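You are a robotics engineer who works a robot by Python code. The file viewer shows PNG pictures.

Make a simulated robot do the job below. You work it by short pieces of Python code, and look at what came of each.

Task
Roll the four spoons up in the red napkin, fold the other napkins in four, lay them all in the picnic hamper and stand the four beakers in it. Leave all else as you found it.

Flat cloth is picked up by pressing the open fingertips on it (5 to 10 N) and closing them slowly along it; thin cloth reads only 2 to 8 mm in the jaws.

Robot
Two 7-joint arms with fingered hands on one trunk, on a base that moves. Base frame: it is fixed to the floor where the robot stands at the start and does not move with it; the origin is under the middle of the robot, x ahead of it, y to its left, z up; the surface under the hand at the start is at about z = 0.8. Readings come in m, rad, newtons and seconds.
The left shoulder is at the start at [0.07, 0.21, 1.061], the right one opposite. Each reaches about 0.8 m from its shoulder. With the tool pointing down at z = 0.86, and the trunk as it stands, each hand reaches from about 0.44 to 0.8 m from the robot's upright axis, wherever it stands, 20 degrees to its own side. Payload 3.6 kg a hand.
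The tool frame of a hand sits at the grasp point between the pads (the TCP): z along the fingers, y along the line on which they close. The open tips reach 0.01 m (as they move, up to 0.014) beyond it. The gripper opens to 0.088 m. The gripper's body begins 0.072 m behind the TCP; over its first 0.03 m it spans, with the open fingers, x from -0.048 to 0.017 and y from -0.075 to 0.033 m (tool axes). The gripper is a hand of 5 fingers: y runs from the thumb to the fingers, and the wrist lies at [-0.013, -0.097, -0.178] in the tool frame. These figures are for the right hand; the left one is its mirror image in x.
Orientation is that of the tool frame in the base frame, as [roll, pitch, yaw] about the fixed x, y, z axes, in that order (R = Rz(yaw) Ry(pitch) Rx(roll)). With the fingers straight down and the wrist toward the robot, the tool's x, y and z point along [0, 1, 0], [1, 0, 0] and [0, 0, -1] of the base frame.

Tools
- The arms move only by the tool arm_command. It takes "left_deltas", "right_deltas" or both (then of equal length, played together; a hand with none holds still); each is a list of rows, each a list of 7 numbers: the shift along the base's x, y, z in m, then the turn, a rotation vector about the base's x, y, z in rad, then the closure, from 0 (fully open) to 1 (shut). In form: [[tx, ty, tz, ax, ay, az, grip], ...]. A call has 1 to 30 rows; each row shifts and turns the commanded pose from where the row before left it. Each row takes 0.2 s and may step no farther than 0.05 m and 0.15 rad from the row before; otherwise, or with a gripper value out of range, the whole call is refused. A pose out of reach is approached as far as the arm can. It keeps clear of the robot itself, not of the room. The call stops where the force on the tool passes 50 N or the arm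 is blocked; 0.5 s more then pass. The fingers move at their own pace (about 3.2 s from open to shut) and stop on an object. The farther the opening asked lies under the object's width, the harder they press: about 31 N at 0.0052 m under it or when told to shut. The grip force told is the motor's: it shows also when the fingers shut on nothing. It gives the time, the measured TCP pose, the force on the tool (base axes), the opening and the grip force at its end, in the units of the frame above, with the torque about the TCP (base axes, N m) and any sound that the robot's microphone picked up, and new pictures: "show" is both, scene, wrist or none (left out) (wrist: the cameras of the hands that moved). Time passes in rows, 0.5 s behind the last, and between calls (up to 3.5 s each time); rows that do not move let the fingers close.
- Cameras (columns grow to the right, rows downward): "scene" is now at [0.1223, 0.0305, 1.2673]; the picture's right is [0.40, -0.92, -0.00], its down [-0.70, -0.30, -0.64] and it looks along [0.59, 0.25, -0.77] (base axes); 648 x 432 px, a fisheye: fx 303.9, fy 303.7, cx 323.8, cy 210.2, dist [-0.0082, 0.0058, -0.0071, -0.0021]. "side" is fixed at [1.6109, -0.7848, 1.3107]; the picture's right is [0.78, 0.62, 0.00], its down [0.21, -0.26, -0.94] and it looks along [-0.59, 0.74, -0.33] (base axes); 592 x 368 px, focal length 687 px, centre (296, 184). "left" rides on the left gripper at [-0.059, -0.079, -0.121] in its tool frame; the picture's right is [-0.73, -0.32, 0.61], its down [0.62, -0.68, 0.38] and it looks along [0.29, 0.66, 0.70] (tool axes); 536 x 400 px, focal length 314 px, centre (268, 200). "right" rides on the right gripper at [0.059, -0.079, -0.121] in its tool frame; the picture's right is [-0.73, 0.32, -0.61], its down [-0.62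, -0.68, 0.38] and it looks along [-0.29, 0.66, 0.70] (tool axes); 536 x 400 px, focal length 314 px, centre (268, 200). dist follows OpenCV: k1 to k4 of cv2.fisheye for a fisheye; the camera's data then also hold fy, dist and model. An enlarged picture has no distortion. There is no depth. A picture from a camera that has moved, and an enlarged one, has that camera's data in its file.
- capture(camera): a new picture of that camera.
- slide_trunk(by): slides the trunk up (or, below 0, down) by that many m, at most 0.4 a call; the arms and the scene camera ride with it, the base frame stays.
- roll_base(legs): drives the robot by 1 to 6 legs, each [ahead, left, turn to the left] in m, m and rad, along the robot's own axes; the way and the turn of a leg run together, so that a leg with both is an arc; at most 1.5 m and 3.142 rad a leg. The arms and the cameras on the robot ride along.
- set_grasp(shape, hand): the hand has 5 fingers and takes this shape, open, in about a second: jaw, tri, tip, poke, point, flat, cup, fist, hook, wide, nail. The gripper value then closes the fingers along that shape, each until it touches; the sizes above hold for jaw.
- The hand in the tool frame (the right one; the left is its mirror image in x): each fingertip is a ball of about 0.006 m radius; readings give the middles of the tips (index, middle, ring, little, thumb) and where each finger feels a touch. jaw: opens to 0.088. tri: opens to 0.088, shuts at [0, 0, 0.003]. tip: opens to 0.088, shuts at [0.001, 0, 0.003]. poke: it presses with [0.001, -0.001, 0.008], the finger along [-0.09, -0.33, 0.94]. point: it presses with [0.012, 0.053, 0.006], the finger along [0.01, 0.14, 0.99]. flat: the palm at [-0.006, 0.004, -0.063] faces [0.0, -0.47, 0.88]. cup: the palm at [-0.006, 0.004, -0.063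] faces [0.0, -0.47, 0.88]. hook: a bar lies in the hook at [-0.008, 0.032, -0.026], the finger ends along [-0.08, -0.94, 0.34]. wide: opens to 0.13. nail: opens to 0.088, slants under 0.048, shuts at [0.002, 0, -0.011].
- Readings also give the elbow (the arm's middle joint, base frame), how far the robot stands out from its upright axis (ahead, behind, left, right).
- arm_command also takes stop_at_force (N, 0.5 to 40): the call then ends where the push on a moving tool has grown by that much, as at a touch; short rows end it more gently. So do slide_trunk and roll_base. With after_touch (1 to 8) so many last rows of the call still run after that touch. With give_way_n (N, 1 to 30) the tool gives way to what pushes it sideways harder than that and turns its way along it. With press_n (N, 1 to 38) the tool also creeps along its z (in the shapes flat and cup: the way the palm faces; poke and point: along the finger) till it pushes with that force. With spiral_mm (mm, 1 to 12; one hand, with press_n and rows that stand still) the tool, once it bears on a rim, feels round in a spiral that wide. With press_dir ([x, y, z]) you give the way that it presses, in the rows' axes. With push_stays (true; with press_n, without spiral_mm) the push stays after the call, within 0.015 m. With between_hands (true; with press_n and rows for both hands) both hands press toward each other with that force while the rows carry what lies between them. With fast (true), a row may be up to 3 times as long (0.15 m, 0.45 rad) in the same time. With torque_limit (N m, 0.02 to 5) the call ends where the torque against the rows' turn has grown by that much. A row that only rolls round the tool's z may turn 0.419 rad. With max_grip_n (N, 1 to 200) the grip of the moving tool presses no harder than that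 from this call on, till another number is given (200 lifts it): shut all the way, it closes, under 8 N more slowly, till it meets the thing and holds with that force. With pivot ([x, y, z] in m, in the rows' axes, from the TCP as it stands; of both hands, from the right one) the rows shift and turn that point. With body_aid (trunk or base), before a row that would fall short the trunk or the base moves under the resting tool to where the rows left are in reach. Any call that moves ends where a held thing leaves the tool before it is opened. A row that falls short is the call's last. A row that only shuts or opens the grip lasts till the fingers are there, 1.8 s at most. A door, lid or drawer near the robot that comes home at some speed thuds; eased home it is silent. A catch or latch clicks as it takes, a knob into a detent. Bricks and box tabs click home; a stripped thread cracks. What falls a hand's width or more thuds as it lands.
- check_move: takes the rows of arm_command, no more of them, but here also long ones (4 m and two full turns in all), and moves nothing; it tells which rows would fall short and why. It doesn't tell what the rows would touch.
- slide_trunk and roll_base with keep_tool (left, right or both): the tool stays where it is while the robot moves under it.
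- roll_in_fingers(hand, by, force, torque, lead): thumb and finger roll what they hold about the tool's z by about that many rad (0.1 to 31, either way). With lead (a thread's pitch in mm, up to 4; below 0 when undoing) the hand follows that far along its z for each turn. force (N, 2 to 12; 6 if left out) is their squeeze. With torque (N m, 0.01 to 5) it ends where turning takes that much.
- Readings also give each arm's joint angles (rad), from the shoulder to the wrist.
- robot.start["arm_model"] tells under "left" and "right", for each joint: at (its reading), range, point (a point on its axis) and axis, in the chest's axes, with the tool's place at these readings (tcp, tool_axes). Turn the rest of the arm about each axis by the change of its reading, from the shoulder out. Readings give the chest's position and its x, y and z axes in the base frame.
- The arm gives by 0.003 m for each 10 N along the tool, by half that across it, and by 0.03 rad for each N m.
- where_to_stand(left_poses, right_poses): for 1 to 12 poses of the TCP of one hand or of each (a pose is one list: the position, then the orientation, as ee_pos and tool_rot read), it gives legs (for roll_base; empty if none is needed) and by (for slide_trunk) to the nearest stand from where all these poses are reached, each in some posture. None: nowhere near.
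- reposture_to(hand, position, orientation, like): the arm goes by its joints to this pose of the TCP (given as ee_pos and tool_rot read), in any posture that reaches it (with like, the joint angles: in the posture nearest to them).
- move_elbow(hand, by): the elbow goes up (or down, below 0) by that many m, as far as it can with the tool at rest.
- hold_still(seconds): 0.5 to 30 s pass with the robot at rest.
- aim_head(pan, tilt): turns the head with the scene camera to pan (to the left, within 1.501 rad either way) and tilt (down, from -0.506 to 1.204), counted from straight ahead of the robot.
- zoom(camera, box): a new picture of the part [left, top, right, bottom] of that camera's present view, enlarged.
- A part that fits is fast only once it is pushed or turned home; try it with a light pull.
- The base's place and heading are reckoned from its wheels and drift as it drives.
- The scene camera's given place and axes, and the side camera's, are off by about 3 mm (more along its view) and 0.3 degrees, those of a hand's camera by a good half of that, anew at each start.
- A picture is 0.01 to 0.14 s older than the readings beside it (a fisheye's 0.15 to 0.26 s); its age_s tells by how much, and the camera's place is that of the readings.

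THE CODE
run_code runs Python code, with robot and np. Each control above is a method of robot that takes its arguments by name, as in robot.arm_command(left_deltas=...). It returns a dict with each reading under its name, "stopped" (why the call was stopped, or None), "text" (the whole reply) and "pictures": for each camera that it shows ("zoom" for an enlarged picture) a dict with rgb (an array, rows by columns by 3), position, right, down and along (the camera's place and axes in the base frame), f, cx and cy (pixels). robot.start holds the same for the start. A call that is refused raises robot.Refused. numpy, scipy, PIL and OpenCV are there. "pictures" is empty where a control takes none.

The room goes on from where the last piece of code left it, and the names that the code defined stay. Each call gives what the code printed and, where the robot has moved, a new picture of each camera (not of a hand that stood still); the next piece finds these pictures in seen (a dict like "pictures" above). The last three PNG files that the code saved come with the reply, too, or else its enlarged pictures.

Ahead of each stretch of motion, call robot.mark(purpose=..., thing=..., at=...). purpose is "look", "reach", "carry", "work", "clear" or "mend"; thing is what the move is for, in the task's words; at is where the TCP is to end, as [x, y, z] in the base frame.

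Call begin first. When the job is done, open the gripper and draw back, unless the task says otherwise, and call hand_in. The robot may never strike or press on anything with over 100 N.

Request:
begin()

```text
The code runs in /workdir/runs/start0.
time_s: 0.0
left_ee_pos: [0.0891, 0.0945, 0.3803]
left_tool_rot: [-2.34, 0.32, 2.248]
left_contact_force: [0.0, 0.0, 0.0]
left_moment: [0.0, 0.0, 0.0]
left_gripper_width: 0.088
left_grasp_force: 0.0
left_shape: jaw
left_fingertips: [[-0.005, 0.0495, 0.0011], [0.0093, 0.0499, 0.0028], [0.0239, 0.0496, 0.0003], [0.036, 0.047, -0.0162], [-0.0008, -0.0497, 0.0012]]
left_joint angles: [-0.606, 0.106, -0.208, 1.361, 0.487, -0.648, 0.504]
left_elbow: [-0.081, 0.237, 0.793]
right_ee_pos: [0.4999, -0.0398, 0.9541]
right_tool_rot: [-3.14, 0.002, 1.571]
right_contact_force: [0.0, 0.0, 0.0]
right_moment: [0.0, 0.0, 0.0]
right_gripper_width: 0.0877
right_grasp_force: 0.0
right_shape: jaw
right_fingertips: [[0.0054, 0.0495, 0.0019], [-0.009, 0.0504, 0.0028], [-0.0228, 0.0503, 0.0008], [-0.0363, 0.0475, -0.016], [0.0003, -0.0498, 0.0011]]
right_joint angles: [2.056, 0.489, -1.871, 1.99, 1.279, -1.292, 1.562]
right_elbow: [0.325, -0.33, 1.185]
trunk travel left (down, up): [-0.596, 0.344]
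robot x, y, heading: [0.0033, -0.002, 0.001]
stands out: [0.56, 0.27, 0.3, 0.4]
chest position: [0.0013, -0.0, 1.0605]
chest axes: [[1.0, 0.0, -0.0013], [0.0, 1.0, 0.0], [0.0013, 0.0, 1.0]]
head pan, tilt: [0.407, 0.871]
at 0 s; pictures: scene, right, left, side
```

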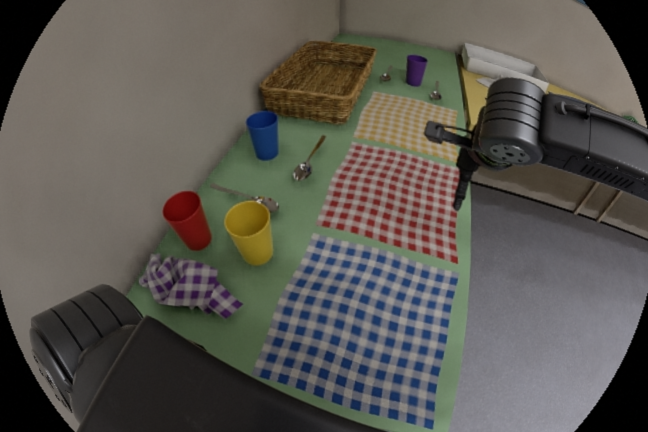

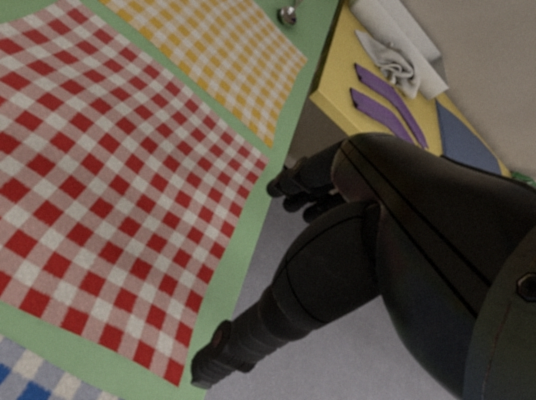

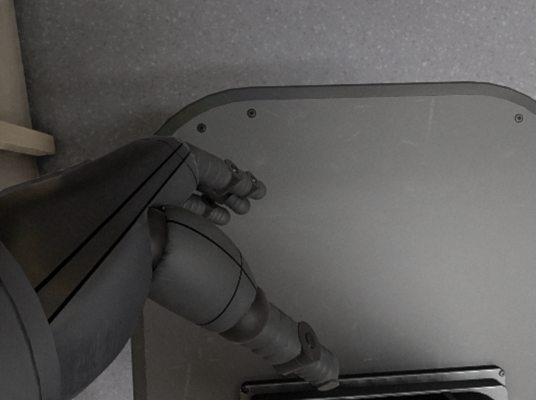

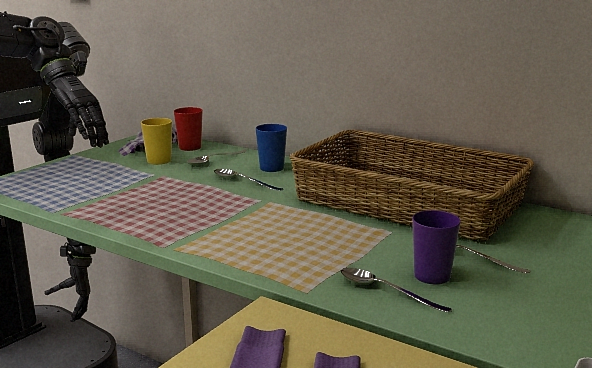

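```python
import json
s=robot.start
for k,v in s.items():
    if k not in('pictures','text'): print(k, v)
for c,p in s['pictures'].items():
    print(c,{k:(v if k!='rgb' else v.shape) for k,v in p.items()})
from PIL import Image
import cv2
def save(p,name,scale=1):
    im=Image.fromarray(np.asarray(p['rgb']).astype(np.uint8))
    if scale!=1: im=im.resize((int(im.width*scale),int(im.height*scale)),Image.LANCZOS)
    im.save(name)
save(s['pictures']['scene'],'scene0.png',2)
save(s['pictures']['side'],'side0.png',2)
```

```text
stopped None
time_s 0.0
left_ee_pos [0.0891, 0.0945, 0.3803]
left_tool_rot [-2.34, 0.32, 2.248]
left_contact_force [0.0, 0.0, 0.0]
left_moment [0.0, 0.0, 0.0]
left_gripper_width 0.088
left_grasp_force 0.0
left_shape jaw
left_fingertips [[-0.005, 0.0495, 0.0011], [0.0093, 0.0499, 0.0028], [0.0239, 0.0496, 0.0003], [0.036, 0.047, -0.0162], [-0.0008, -0.0497, 0.0012]]
left_joint angles [-0.606, 0.106, -0.208, 1.361, 0.487, -0.648, 0.504]
left_elbow [-0.081, 0.237, 0.793]
right_ee_pos [0.4999, -0.0398, 0.9541]
right_tool_rot [-3.14, 0.002, 1.571]
right_contact_force [0.0, 0.0, 0.0]
right_moment [0.0, 0.0, 0.0]
right_gripper_width 0.0877
right_grasp_force 0.0
right_shape jaw
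right_fingertips [[0.0054, 0.0495, 0.0019], [-0.009, 0.0504, 0.0028], [-0.0228, 0.0503, 0.0008], [-0.0363, 0.0475, -0.016], [0.0003, -0.0498, 0.0011]]
right_joint angles [2.056, 0.489, -1.871, 1.99, 1.279, -1.292, 1.562]
right_elbow [0.325, -0.33, 1.185]
trunk travel left (down, up) [-0.596, 0.344]
robot x, y, heading [0.0033, -0.002, 0.001]
stands out [0.56, 0.27, 0.3, 0.4]
chest position [0.0013, -0.0, 1.0605]
chest axes [[1.0, 0.0, -0.0013], [0.0, 1.0, 0.0], [0.0013, 0.0, 1.0]]
head pan, tilt [0.407, 0.871]
arm_model {'left': {'at': [-0.60598, 0.10629, -0.20804, 1.36171, 0.48747, -0.64839, 0.50423], 'range': [[-1.15192, 2.96706], [-0.40143, 2.56563], [-2.56563, 2.56563], [0.03491, 2.51327], [-2.86234, 2.86234], [-1.41372, 1.41372], [-3.00197, 3.00197]], 'point': [[0.0687, 0.1424, 0.0002], [0.0687, 0.2103, 0.0002], [0.0166, 0.2201, -0.0751], [-0.0817, 0.2369, -0.2674], [-0.0412, 0.2245, -0.3554], [0.089, 0.189, -0.5003], [0.0932, 0.1704, -0.5519]], 'axis': [[0.0, -1.0, 0.0], [0.8227, 0.0, -0.5685], [0.5653, -0.1062, 0.8181], [-0.229, -0.9729, 0.032], [-0.6578, 0.1789, 0.7316], [0.1337, -0.9282, 0.3472], [-0.0768, 0.3396, 0.9374]], 'slides': [False, False, False, False, False, False, False], 'tcp': [0.0882, 0.0945, -0.6798], 'tool_axes': [[-0.5944, 0.7393, -0.3165], [0.6855, 0.26, -0.68], [-0.4205, -0.6211, -0.6614]]}, 'right': {'at': [2.056, 0.48887, -1.87152, 1.98985, 1.2795, -1.29224, 1.56242], 'range': [[-1.15192, 2.96706], [-0.40143, 2.56563], [-2.56563, 2.56563], [0.03491, 2.51327], [-2.86234, 2.86234], [-1.41372, 1.41372], [-3.00197, 3.00197]], 'point': [[0.0687, -0.1424, 0.0002], [0.0687, -0.2103, 0.0002], [0.1405, -0.2535, 0.0382], [0.3237, -0.3298, 0.1253], [0.3667, -0.2427, 0.1156], [0.4006, -0.0523, 0.0729], [0.4337, -0.0523, 0.029]], 'axis': [[0.0, -1.0, 0.0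], [0.4675, 0.0, -0.884], [0.7805, -0.4696, 0.4127], [-0.3235, 0.2615, 0.9094], [0.1711, 0.9614, -0.2156], [0.7985, -0.0071, 0.602], [0.602, -0.0003, -0.7985]], 'slides': [False, False, False, False, False, False, False], 'tcp': [0.4975, -0.0398, -0.1049], 'tool_axes': [[-0.0008, 1.0, -0.001], [1.0, 0.0008, 0.0002], [0.0002, -0.001, -1.0]]}}
scene {'position': array([0.1223, 0.0305, 1.2673]), 'right': array([ 3.959e-01, -9.183e-01, -5.000e-04]), 'down': array([-0.7036, -0.303 , -0.6427]), 'along': array([ 0.59  ,  0.2548, -0.7661]), 'f': 303.9, 'cx': 323.8, 'cy': 210.2, 'fy': 303.7, 'dist': array([-0.0082,  0.0058, -0.0071, -0.0021]), 'model': 'fisheye', 'age_s': 0.195, 'rgb': (432, 648, 3)}
right {'position': array([0.4213, 0.0196, 1.0748]), 'right': array([ 0.3249, -0.7253,  0.607 ]), 'down': array([-0.6822, -0.6242, -0.3807]), 'along': array([ 0.6549, -0.2904, -0.6977]), 'f': 313.9, 'cx': 268.0, 'cy': 200.0, 'age_s': 0.019, 'rgb': (400, 536, 3)}
left {'position': array([0.1218, 0.1057, 0.5322]), 'right': array([-0.0454, -0.9978,  0.048 ]), 'down': array([-0.9988,  0.0463,  0.0156]), 'along': array([-0.0177, -0.0472, -0.9987]), 'f': 313.9, 'cx': 268.0, 'cy': 200.0, 'age_s': 0.038, 'rgb': (400, 536, 3)}
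side {'position': array([ 1.6109, -0.7848,  1.3107]), 'right': array([0.781 , 0.6245, 0.    ]), 'down': array([ 0.2074, -0.2594, -0.9432]), 'along': array([-0.5891,  0.7367, -0.3321]), 'f': 686.7, 'cx': 296.0, 'cy': 184.0, 'age_s': 0.051, 'rgb': (368, 592, 3)}
at 0 s; pictures: scene0.png, side0.png
```

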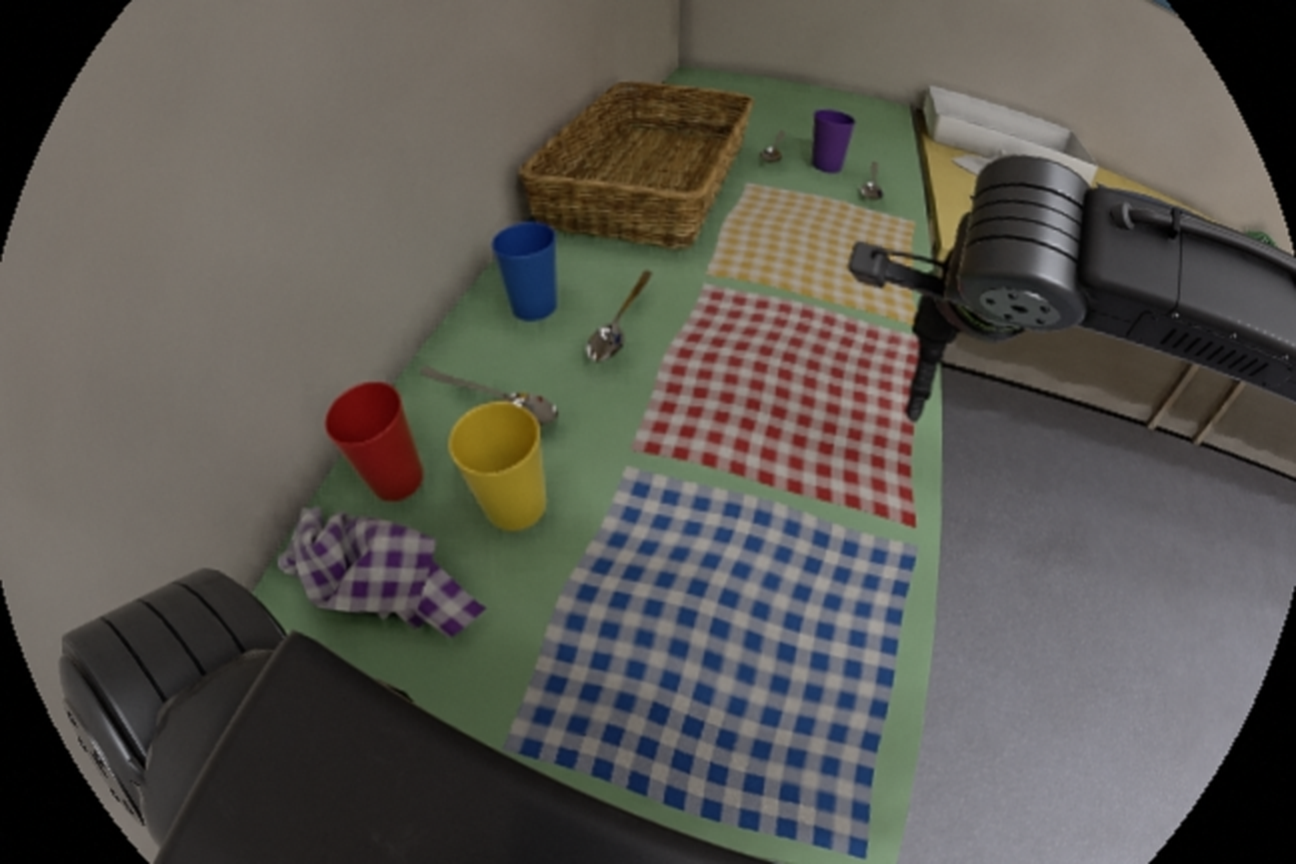

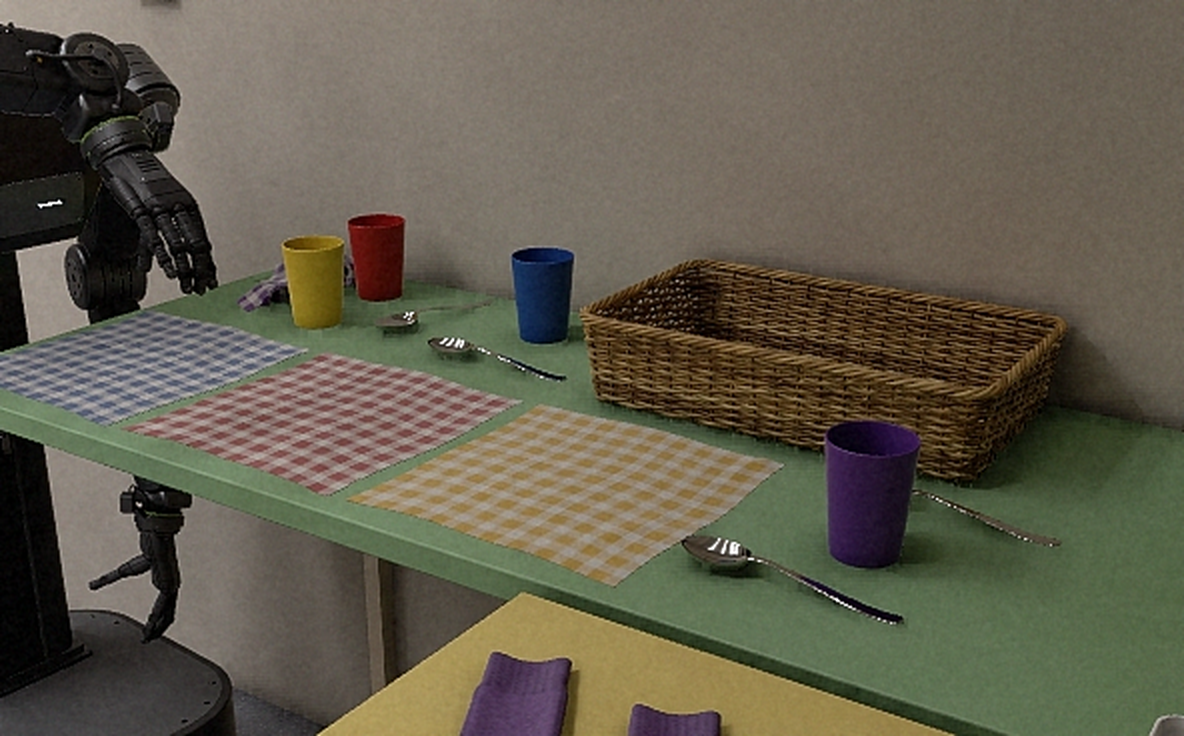

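```python
from scipy.spatial.transform import Rotation as Rot
def ray(p,u,v):
    f=p['f']; fy=p.get('fy',f)
    x=(u-p['cx'])/f; y=(v-p['cy'])/fy
    if p.get('model')=='fisheye':
        td=np.hypot(x,y); k=p['dist']; t=td
        for _ in range(30):
            t=td/(1+k[0]*t**2+k[1]*t**4+k[2]*t**6+k[3]*t**8)
        s_=np.sin(t)/max(td,1e-9)
        d=np.array([x*s_,y*s_,np.cos(t)])
    else:
        d=np.array([x,y,1.0]); d/=np.linalg.norm(d)
    return d[0]*np.array(p['right'])+d[1]*np.array(p['down'])+d[2]*np.array(p['along'])
def bp(p,u,v,z=0.8):
    d=ray(p,u,v); o=np.array(p['position']); t=(z-o[2])/d[2]; return o+t*d
def proj(p,P):
    P=np.asarray(P,float); q=P-np.array(p['position'])
    X=q@np.array(p['right']); Y=q@np.array(p['down']); Z=q@np.array(p['along'])
    f=p['f']; fy=p.get('fy',f)
    if p.get('model')=='fisheye':
        r=np.hypot(X,Y); t=np.arctan2(r,Z); k=p['dist']
        td=t*(1+k[0]*t**2+k[1]*t**4+k[2]*t**6+k[3]*t**8)
        s_=td/np.maximum(r,1e-9)
        return np.stack([p['cx']+f*X*s_,p['cy']+fy*Y*s_],-1)
    Z=np.where(Z>1e-3,Z,1e-3)
    return np.stack([p['cx']+f*X/Z,p['cy']+fy*Y/Z],-1)
def tri(obs):
    A=np.zeros((3,3)); b=np.zeros(3)
    for p,u,v in obs:
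        d=ray(p,u,v); M=np.eye(3)-np.outer(d,d); A+=M; b+=M@np.array(p['position'])
    X=np.linalg.solve(A,b)
    res=[np.linalg.norm(np.cross(X-np.array(p['position']),ray(p,u,v))) for p,u,v in obs]
    return X,res
def topdown(p,x0,x1,y0,y1,z=0.8,res=0.001,grid=0.05,name=None):
    xs=np.arange(x0,x1,res); ys=np.arange(y1,y0,-res)
    XX,YY=np.meshgrid(xs,ys); P=np.stack([XX,YY,np.full_like(XX,z)],-1)
    uv=proj(p,P).astype(np.float32)
    im=cv2.remap(np.asarray(p['rgb']).astype(np.uint8),uv[...,0]-0.0,uv[...,1]-0.0,cv2.INTER_CUBIC)
    if grid:
        for gx in np.arange(np.ceil(x0/grid)*grid,x1,grid):
            c=int(round((gx-x0)/res)); ov=im.copy(); cv2.line(ov,(c,0),(c,im.shape[0]),(255,255,255),1); im=cv2.addWeighted(ov,0.3,im,0.7,0)
            cv2.putText(im,'%.2f'%gx,(c-14,12),cv2.FONT_HERSHEY_SIMPLEX,0.38,(255,255,0),1)
        for gy in np.arange(np.ceil(y0/grid)*grid,y1,grid):
            r=int(round((y1-gy)/res)); ov=im.copy(); cv2.line(ov,(0,r),(im.shape[1],r),(255,255,255),1); im=cv2.addWeighted(ov,0.3,im,0.7,0)
            cv2.putText(im,'%.2f'%gy,(2,r+4),cv2.FONT_HERSHEY_SIMPLEX,0.38,(255,255,0),1)
    if name: Image.fromarray(im).save(name)
    return im
P0=s['pictures']
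sc,sd,rc=P0['scene'],P0['side'],P0['right']
# triangulate napkin corners
for nm,a,b in [('red far-left',(637/2,449/2),(320/2,354/2)),('red near-left',(915/2,526/2),(127/2,428/2)),('red far-right',(704/2,286/2),(521/2,402/2)),('yel far right',(748/2,184/2),(783/2,465/2)),('yel near right',(914/2,220/2),(615/2,586/2)),('blue far right',(626/2,467/2),(307/2,351/2))]:
    print(nm,tri([(sc,*a),(sd,*b)]))
topdown(sc,0,1.6,-0.4,0.7,res=0.00125,grid=0.1,name='td_scene.png')
topdown(sd,0,1.6,-0.4,0.7,res=0.00125,grid=0.1,name='td_side.png')
```

```text
red far-left (array([0.44168672, 0.17981642, 0.80508968]), [np.float64(0.00041176856108142174), np.float64(0.00040209625294891627)])
red near-left (array([ 0.46245546, -0.0911732 ,  0.80352602]), [np.float64(0.00455109223403604), np.float64(0.004550780846018136)])
red far-right (array([0.71712593, 0.21105178, 0.80039842]), [np.float64(0.0031763844545433925), np.float64(0.0031763891059214205)])
yel far right (array([1.01703471, 0.23797291, 0.80068805]), [np.float64(0.003421792083129131), np.float64(0.0034232766211876988)])
yel near right (array([ 1.03853259, -0.04186955,  0.80283689]), [np.float64(0.0008240083692970673), np.float64(0.0008287321874154323)])
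blue far right (array([0.41865741, 0.18062683, 0.8039096 ]), [np.float64(0.000111181457093323), np.float64(6.360129624170024e-05)])
at 0 s; pictures: td_scene.png, td_side.png
```

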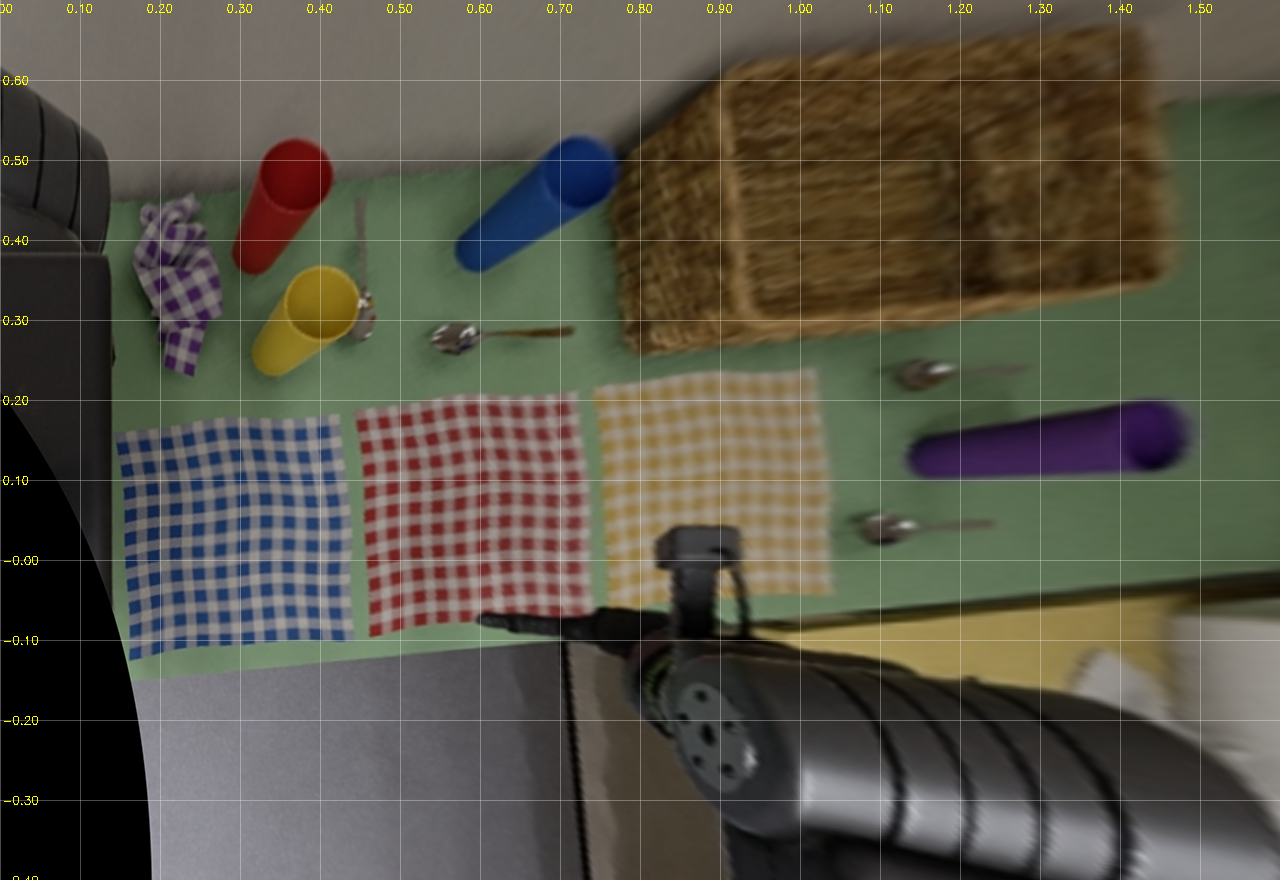

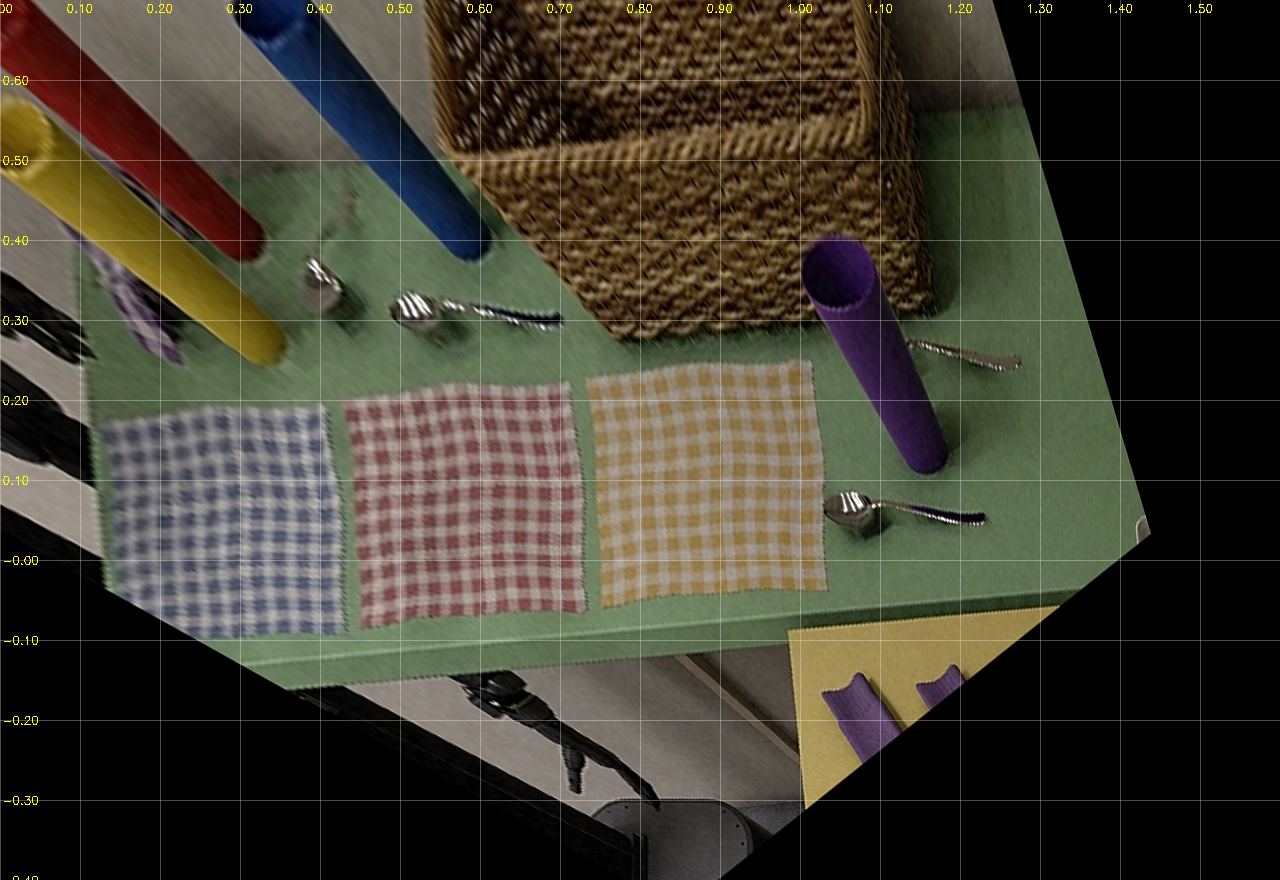

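```python
z1=robot.zoom(camera='scene',box=[125,235,260,325])['pictures']['zoom']; save(z1,'z1.png')
z2=robot.zoom(camera='side',box=[100,90,300,210])['pictures']['zoom']; save(z2,'z2.png')
z3=robot.zoom(camera='scene',box=[250,25,460,165])['pictures']['zoom']; save(z3,'z3.png')
print({k:(v if k!='rgb' else v.shape) for k,v in z1.items()})
```

```text
{'position': array([0.1223, 0.0305, 1.2673]), 'right': array([ 3.959e-01, -9.183e-01, -5.000e-04]), 'down': array([-0.7036, -0.303 , -0.6427]), 'along': array([ 0.59  ,  0.2548, -0.7661]), 'f': 1066.5, 'cx': 875.6, 'cy': 26.5, 'age_s': 0.195, 'rgb': (648, 648, 3)}
at 0 s; pictures: z1.png, z2.png, z3.png
```

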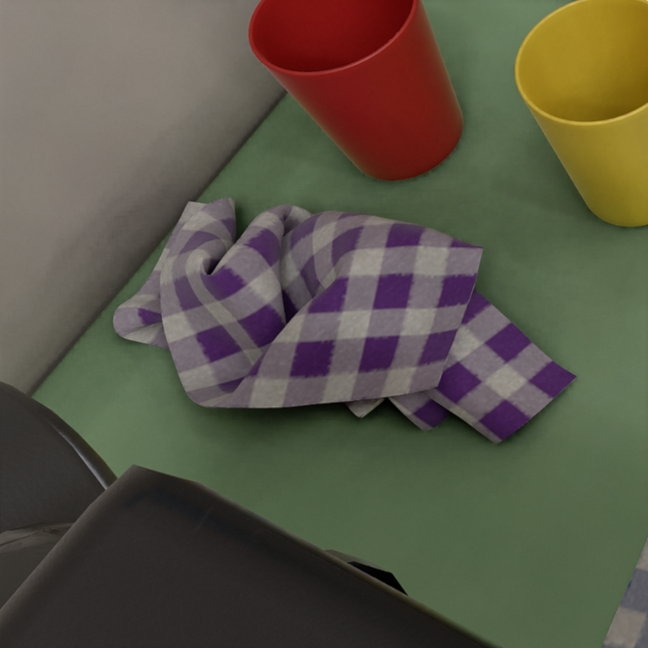

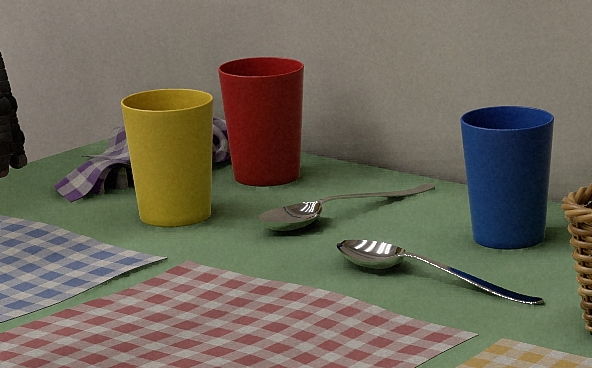

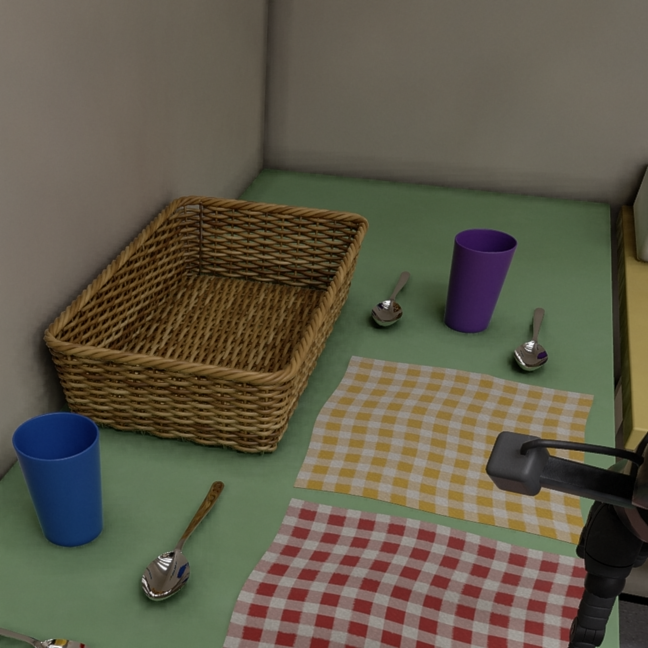

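```python
robot.mark(purpose='look',thing='floor in front of the table',at=[0.4999,-0.0398,0.9541])
r=robot.aim_head(pan=-1.3,tilt=0.85)
print(r['text'])
save(r['pictures']['scene'],'a.png',2)
topdown(r['pictures']['scene'],-1.2,1.4,-2.0,0.2,z=0.0,res=0.0025,grid=0.2,name='b.png');
```

```text
time_s: 2.1
left_ee_pos: [0.0895, 0.0944, 0.3801]
left_tool_rot: [-2.34, 0.32, 2.248]
left_contact_force: [-0.1, 0.2, 0.1]
left_moment: [-0.02, -0.01, 0.0]
left_gripper_width: 0.088
left_grasp_force: 0.0
left_shape: jaw
left_fingertips: [[-0.005, 0.0495, 0.0011], [0.0093, 0.0499, 0.0028], [0.0239, 0.0496, 0.0003], [0.036, 0.047, -0.0162], [-0.0008, -0.0497, 0.0012]]
left_joint angles: [-0.604, 0.106, -0.208, 1.36, 0.487, -0.649, 0.504]
left_elbow: [-0.08, 0.237, 0.793]
right_ee_pos: [0.4999, -0.0403, 0.9545]
right_tool_rot: [-3.138, 0.002, 1.571]
right_contact_force: [0.1, 0.1, 0.0]
right_moment: [-0.02, 0.01, -0.02]
right_gripper_width: 0.0877
right_grasp_force: 0.0
right_shape: jaw
right_fingertips: [[0.0054, 0.0495, 0.0019], [-0.009, 0.0504, 0.0028], [-0.0228, 0.0503, 0.0008], [-0.0363, 0.0475, -0.016], [0.0003, -0.0498, 0.0011]]
right_joint angles: [2.056, 0.49, -1.871, 1.99, 1.281, -1.292, 1.56]
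right_elbow: [0.325, -0.33, 1.185]
trunk travel left (down, up): [-0.596, 0.344]
robot x, y, heading: [0.0033, -0.002, 0.001]
stands out: [0.56, 0.27, 0.29, 0.4]
chest position: [0.0013, -0.0001, 1.0605]
chest axes: [[1.0, 0.0, -0.0012], [0.0, 1.0, 0.0001], [0.0012, -0.0001, 1.0]]
head pan, tilt: [-1.299, 0.848]
at 2 s; pictures: scene, side, a.png, b.png
```

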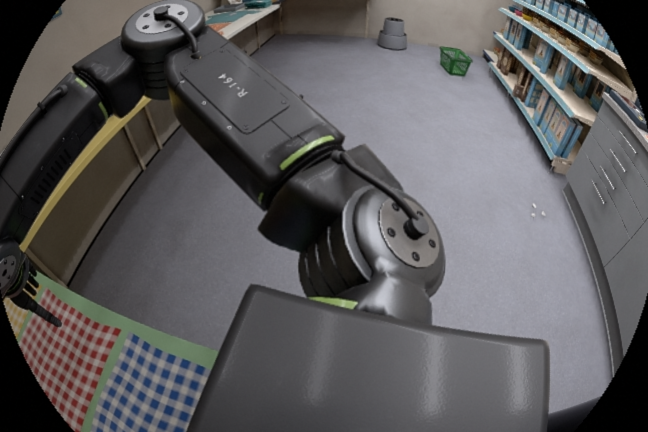

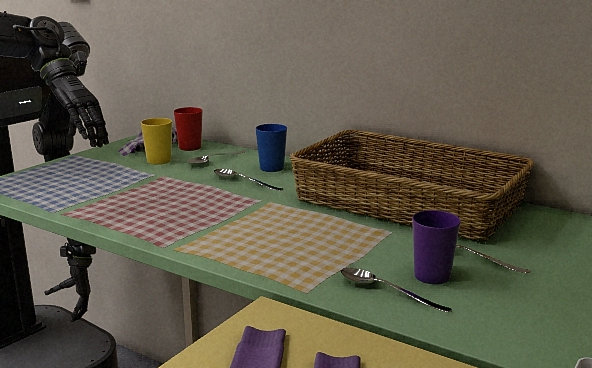

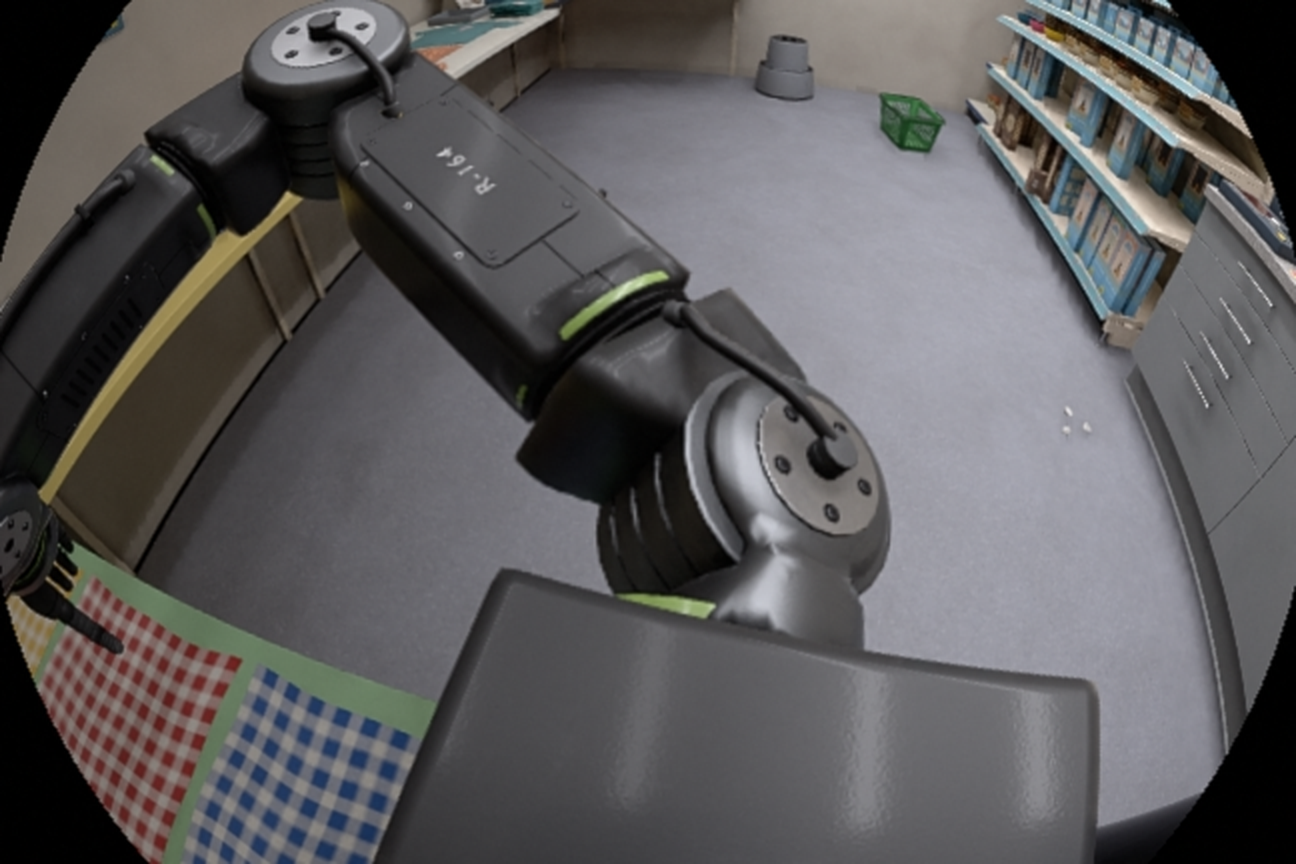

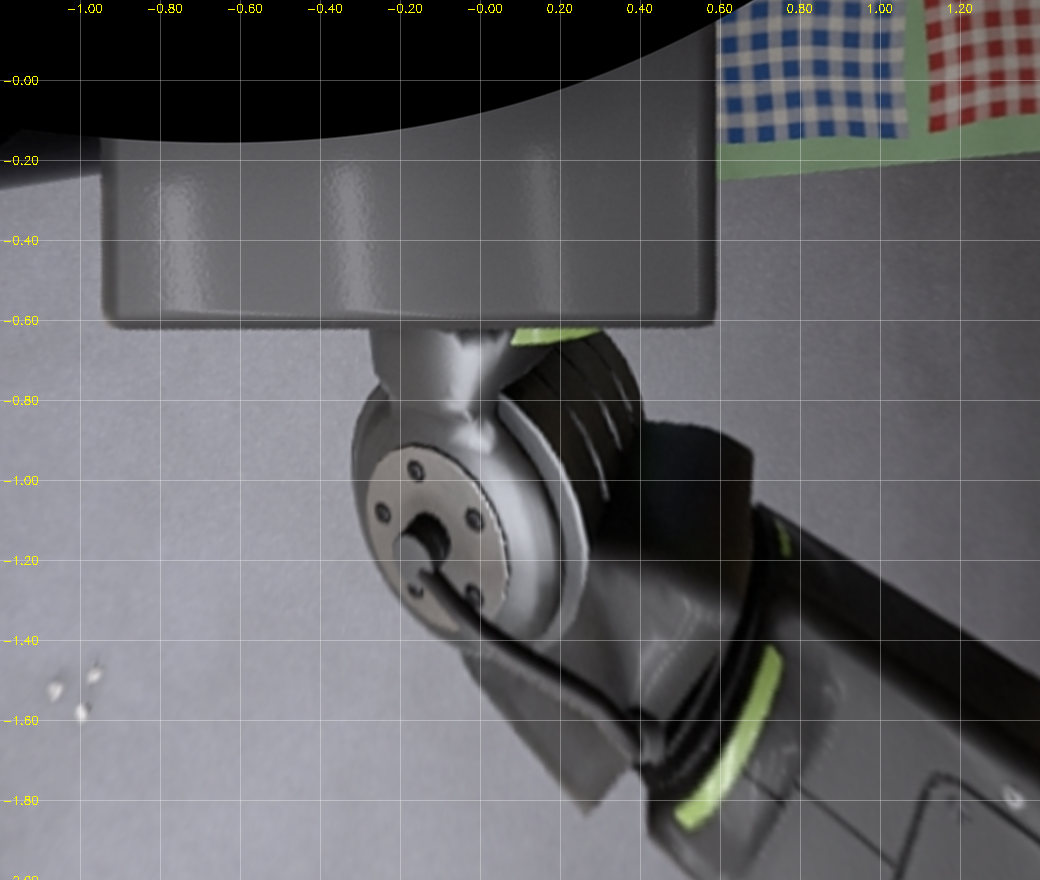

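```python
zs1=robot.zoom(camera='side',box=[280,115,545,255])['pictures']['zoom']; save(zs1,'z1.png',2)
zs2=robot.zoom(camera='side',box=[330,195,545,325])['pictures']['zoom']; save(zs2,'z2.png',2)
zs3=robot.zoom(camera='side',box=[0,140,260,300])['pictures']['zoom']; save(zs3,'z3.png',2)
sc_z1,sd_z2,sc_z3=z1,z2,z3
```

```text
at 2 s; pictures: z1.png, z2.png, z3.png
```

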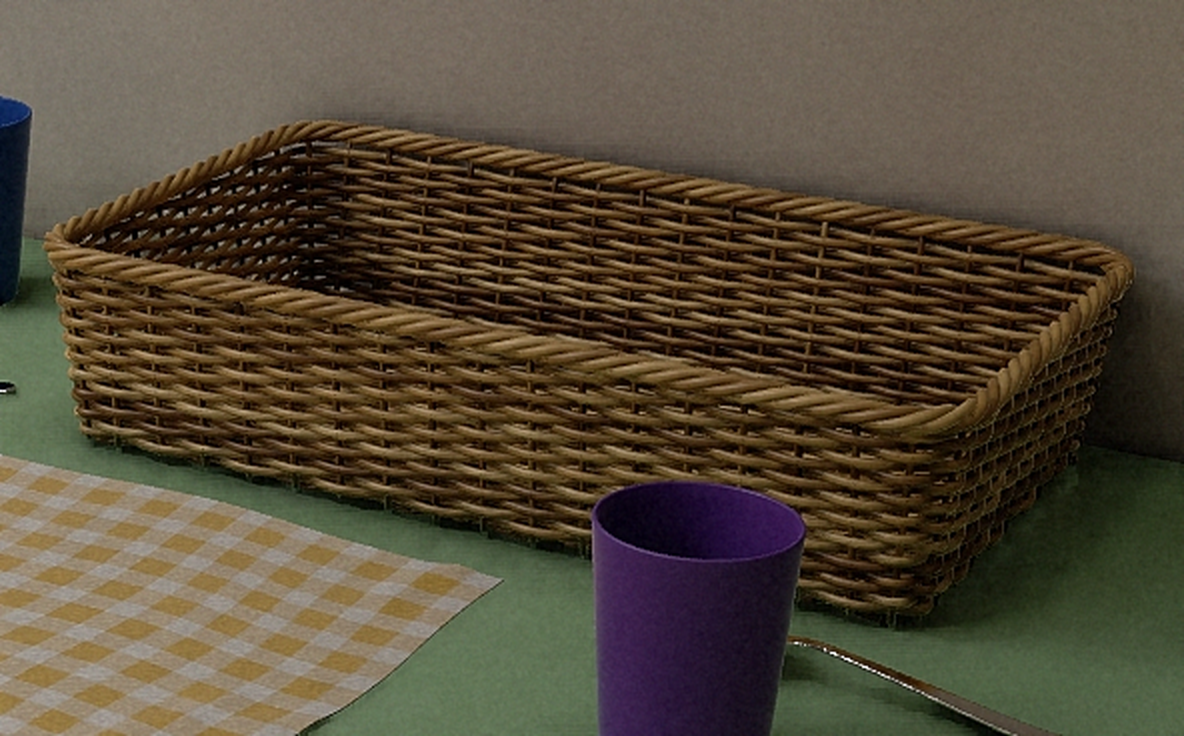

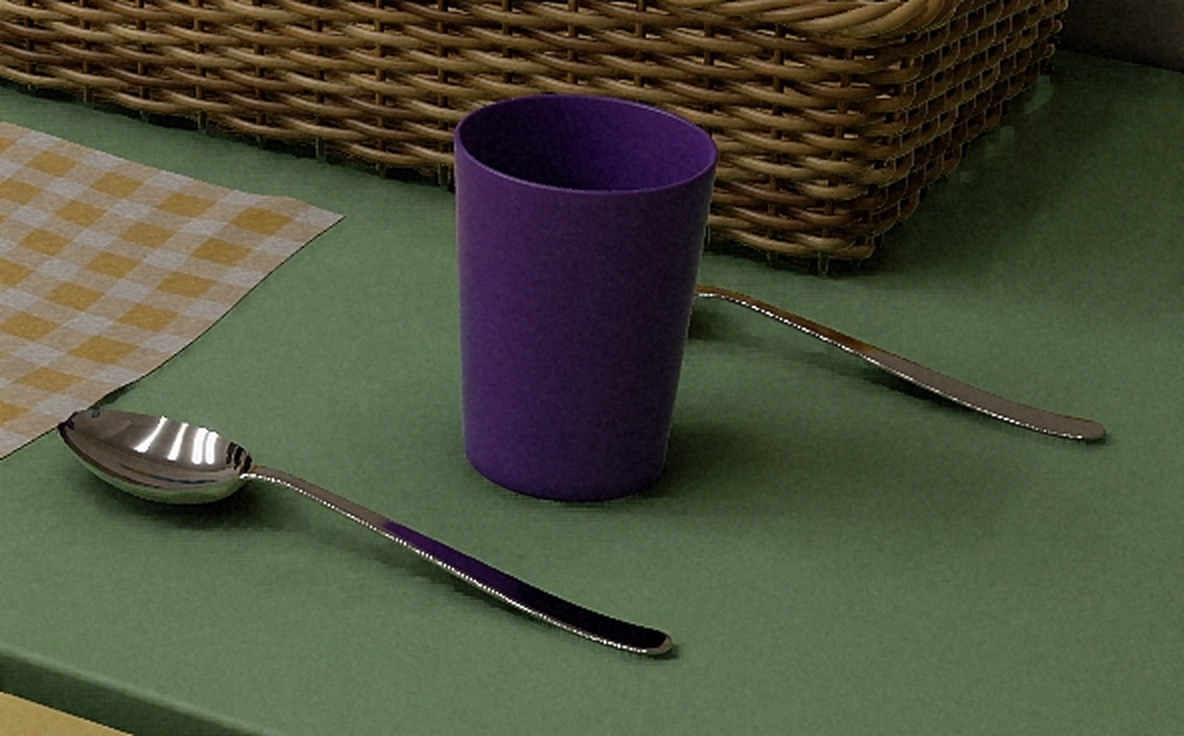

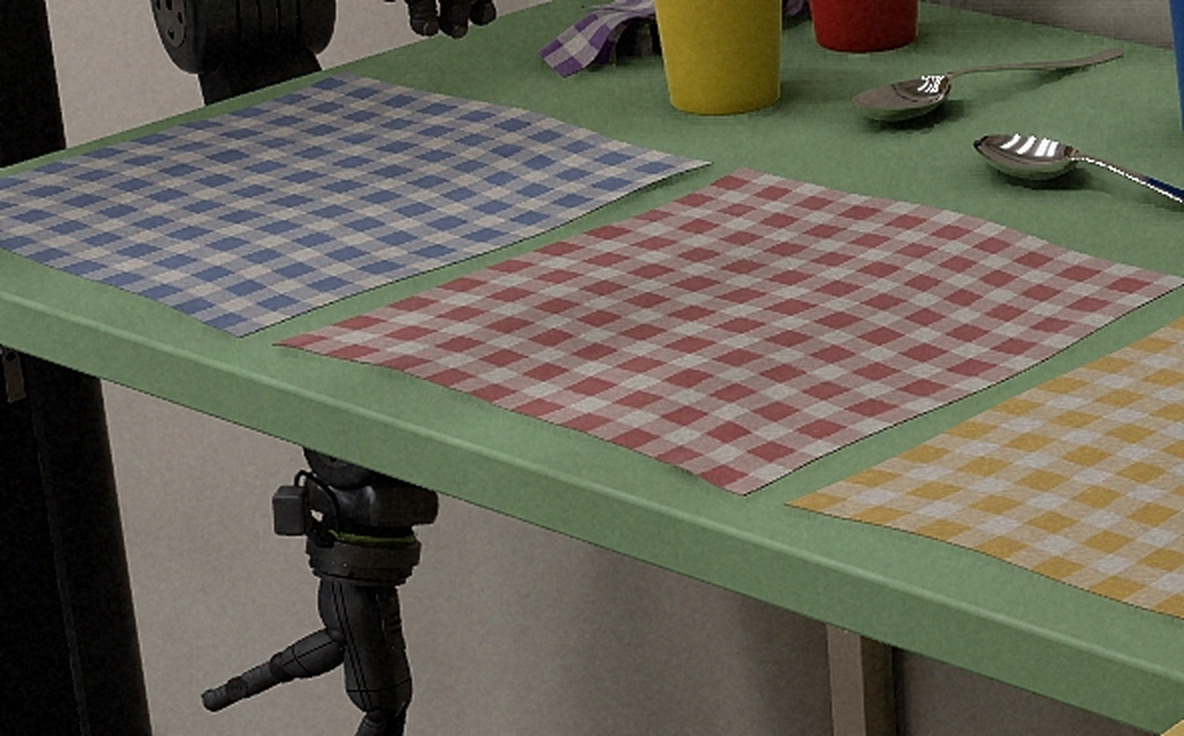

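```python
np.set_printoptions(precision=4,suppress=True,linewidth=160)
def T(n,*obs):
    X,res=tri(obs); print(n,X,np.round(res,4)); return X
T('sp near handle end',(sc_z3,540,309),(zs2,671/2,645/2))
T('sp near bowl tip',(sc_z3,528,370),(zs2,60/2,424/2))
T('sp near neck',(sc_z3,534,341),(zs2,255/2,470/2))
T('sp far handle end',(sc_z3,407,273),(zs2,1104/2,432/2))
T('sp mid handle end',(sc_z3,220,483),(sd_z2,544,301))
T('sp mid bowl tip',(sc_z3,153,600),(sd_z2,336,245))
T('sp mid neck',(sc_z3,178,549),(sd_z2,407,254))
T('purple rim c',(sc_z3,485,240),(zs2,586/2,144/2))
T('blue rim c',(sc_z3,56,436),(sd_z2,507,119))
T('hamper rim FL',(sc_z3,290,378),(zs1,58/2,245/2))
T('hamper rim FR',(sc_z3,364,218),(zs1,925/2,422/2))
T('hamper rim BL',(sc_z3,50,340),(zs1,312/2,130/2))
T('hamper rim BR',(sc_z3,182,201),(zs1,1120/2,258/2))
for nm,p,uv in [('purple base front',zs2,(565/2,500/2)),('edge a',zs3,(20/2,300/2)),('edge b',zs3,(1170/2,672/2)),('edge c',sc,(903/2,850/2)),('edge d',sc,(941/2,420/2)),('edge e',sc,(912/2,110/2)),('wall a',sc,(270/2,575/2)),('wall b',sc,(490/2,268/2)),('wall c',sc,(678/2,72/2)),('end a',zs3,(0,168/2)),('end b',zs3,(545/2,3/2))]:
    print(nm,bp(p,*uv))
print('purple rim dia',np.linalg.norm(bp(zs2,455/2,135/2,0.9)-bp(zs2,718/2,155/2,0.9)))
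# arm model
AM=robot.start['arm_model']
def fk(hand,q,full=False):
    m=AM[hand]; R=np.eye(3); t=np.zeros(3); pts=[]; axs=[]
    for i in range(7):
        a=np.array(m['axis'][i]); a=a/np.linalg.norm(a); p=np.array(m['point'][i])
        pts.append(R@p+t); axs.append(R@a)
        Ri=Rot.from_rotvec(a*(q[i]-m['at'][i])).as_matrix()
        t=R@(p-Ri@p)+t; R=R@Ri
    A=np.array(m['tool_axes']).T; U,_,Vt=np.linalg.svd(A); A=U@Vt
    P=R@np.array(m['tcp'])+t; Rm=R@A
    return (P,Rm,np.array(pts),np.array(axs)) if full else (P,Rm)
print(fk('right',r['right_joint angles']))
print(fk('left',r['left_joint angles']))
for h in('left','right'):
    P,Rm,pts,axs=fk(h,np.zeros(7),True); print(h,P,Rm,pts,axs,sep='\n')
```

```text
sp near handle end [1.2356 0.045  0.8022] [0.0032 0.0032]
sp near bowl tip [1.0453 0.0347 0.8122] [0.0028 0.0028]
sp near neck [1.1098 0.0385 0.8166] [0.0026 0.0026]
sp far handle end [1.2792 0.2368 0.8019] [0.0043 0.0043]
sp mid handle end [0.716  0.2871 0.8026] [0.0047 0.0047]
sp mid bowl tip [0.5257 0.2661 0.8141] [0.0022 0.0022]
sp mid neck [0.5919 0.2746 0.817 ] [0.0038 0.0038]
purple rim c [1.1602 0.129  0.9   ] [0.002 0.002]
blue rim c [0.5969 0.3882 0.9001] [0.0035 0.0035]
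hamper rim FL [0.7777 0.2417 0.8964] [0.0064 0.0064]
hamper rim FR [1.1763 0.2836 0.8967] [0.001 0.001]
hamper rim BL [0.7496 0.4883 0.8954] [0.0038 0.0038]
hamper rim BR [1.1572 0.5316 0.894 ] [0.0053 0.0053]
purple base front [1.1719 0.1107 0.8   ]
edge a [ 0.3175 -0.1291  0.8   ]
edge b [ 0.9607 -0.0701  0.8   ]
edge c [ 0.1743 -0.1536  0.8   ]
edge d [ 0.6094 -0.1081  0.8   ]
edge e [ 1.6412 -0.0142  0.8   ]
wall a [0.1635 0.4399 0.8   ]
wall b [0.6445 0.4873 0.8   ]
wall c [1.5523 0.5649 0.8   ]
end a [ 0.1354 -0.0368  0.8   ]
end b [0.1003 0.3308 0.8   ]
purple rim dia 0.07364187241098263
(array([ 0.4973, -0.04  , -0.1048]), array([[-0.0019,  1.    , -0.001 ],
       [ 1.    ,  0.0019, -0.0011],
       [-0.0011, -0.001 , -1.    ]]))
(array([ 0.0887,  0.0946, -0.6801]), array([[-0.5939,  0.6856, -0.4209],
       [ 0.7398,  0.2599, -0.6206],
       [-0.3161, -0.68  , -0.6616]]))
left
[ 0.04    0.1978 -0.7981]
[[ 0.0002  0.7994 -0.6008]
 [ 1.     -0.0001  0.0002]
 [ 0.0001 -0.6008 -0.7994]]
[[ 0.0687  0.1424  0.0002]
 [ 0.0687  0.2103  0.0002]
 [ 0.0688  0.2103 -0.0919]
 [ 0.0981  0.2103 -0.3065]
 [ 0.0692  0.2104 -0.3998]
 [ 0.0694  0.2103 -0.5978]
 [ 0.0694  0.2104 -0.6528]]
[[ 0.     -1.      0.    ]
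 [ 1.      0.      0.0013]
 [-0.0013 -0.0001  1.    ]
 [-0.     -1.     -0.0001]
 [-0.0012 -0.0001  1.    ]
 [-0.0001 -1.     -0.    ]
 [-0.0013 -0.      1.    ]]
right
[ 0.04   -0.1977 -0.7981]
[[-0.0001  0.7993 -0.601 ]
 [ 1.      0.0001  0.    ]
 [ 0.0001 -0.601  -0.7993]]
[[ 0.0687 -0.1424  0.0002]
 [ 0.0687 -0.2103  0.0002]
 [ 0.0688 -0.2103 -0.0918]
 [ 0.0982 -0.2103 -0.3065]
 [ 0.0692 -0.2103 -0.3998]
 [ 0.0695 -0.2103 -0.5978]
 [ 0.0695 -0.2103 -0.6528]]
[[ 0.     -1.      0.    ]
 [-1.      0.     -0.0013]
 [ 0.0012  0.     -1.    ]
 [ 0.     -1.     -0.0001]
 [ 0.0012  0.0001 -1.    ]
 [ 0.0001 -1.     -0.0001]
 [ 0.0011  0.0001 -1.    ]]
at 2 s; pictures: none, as the robot has not moved
```

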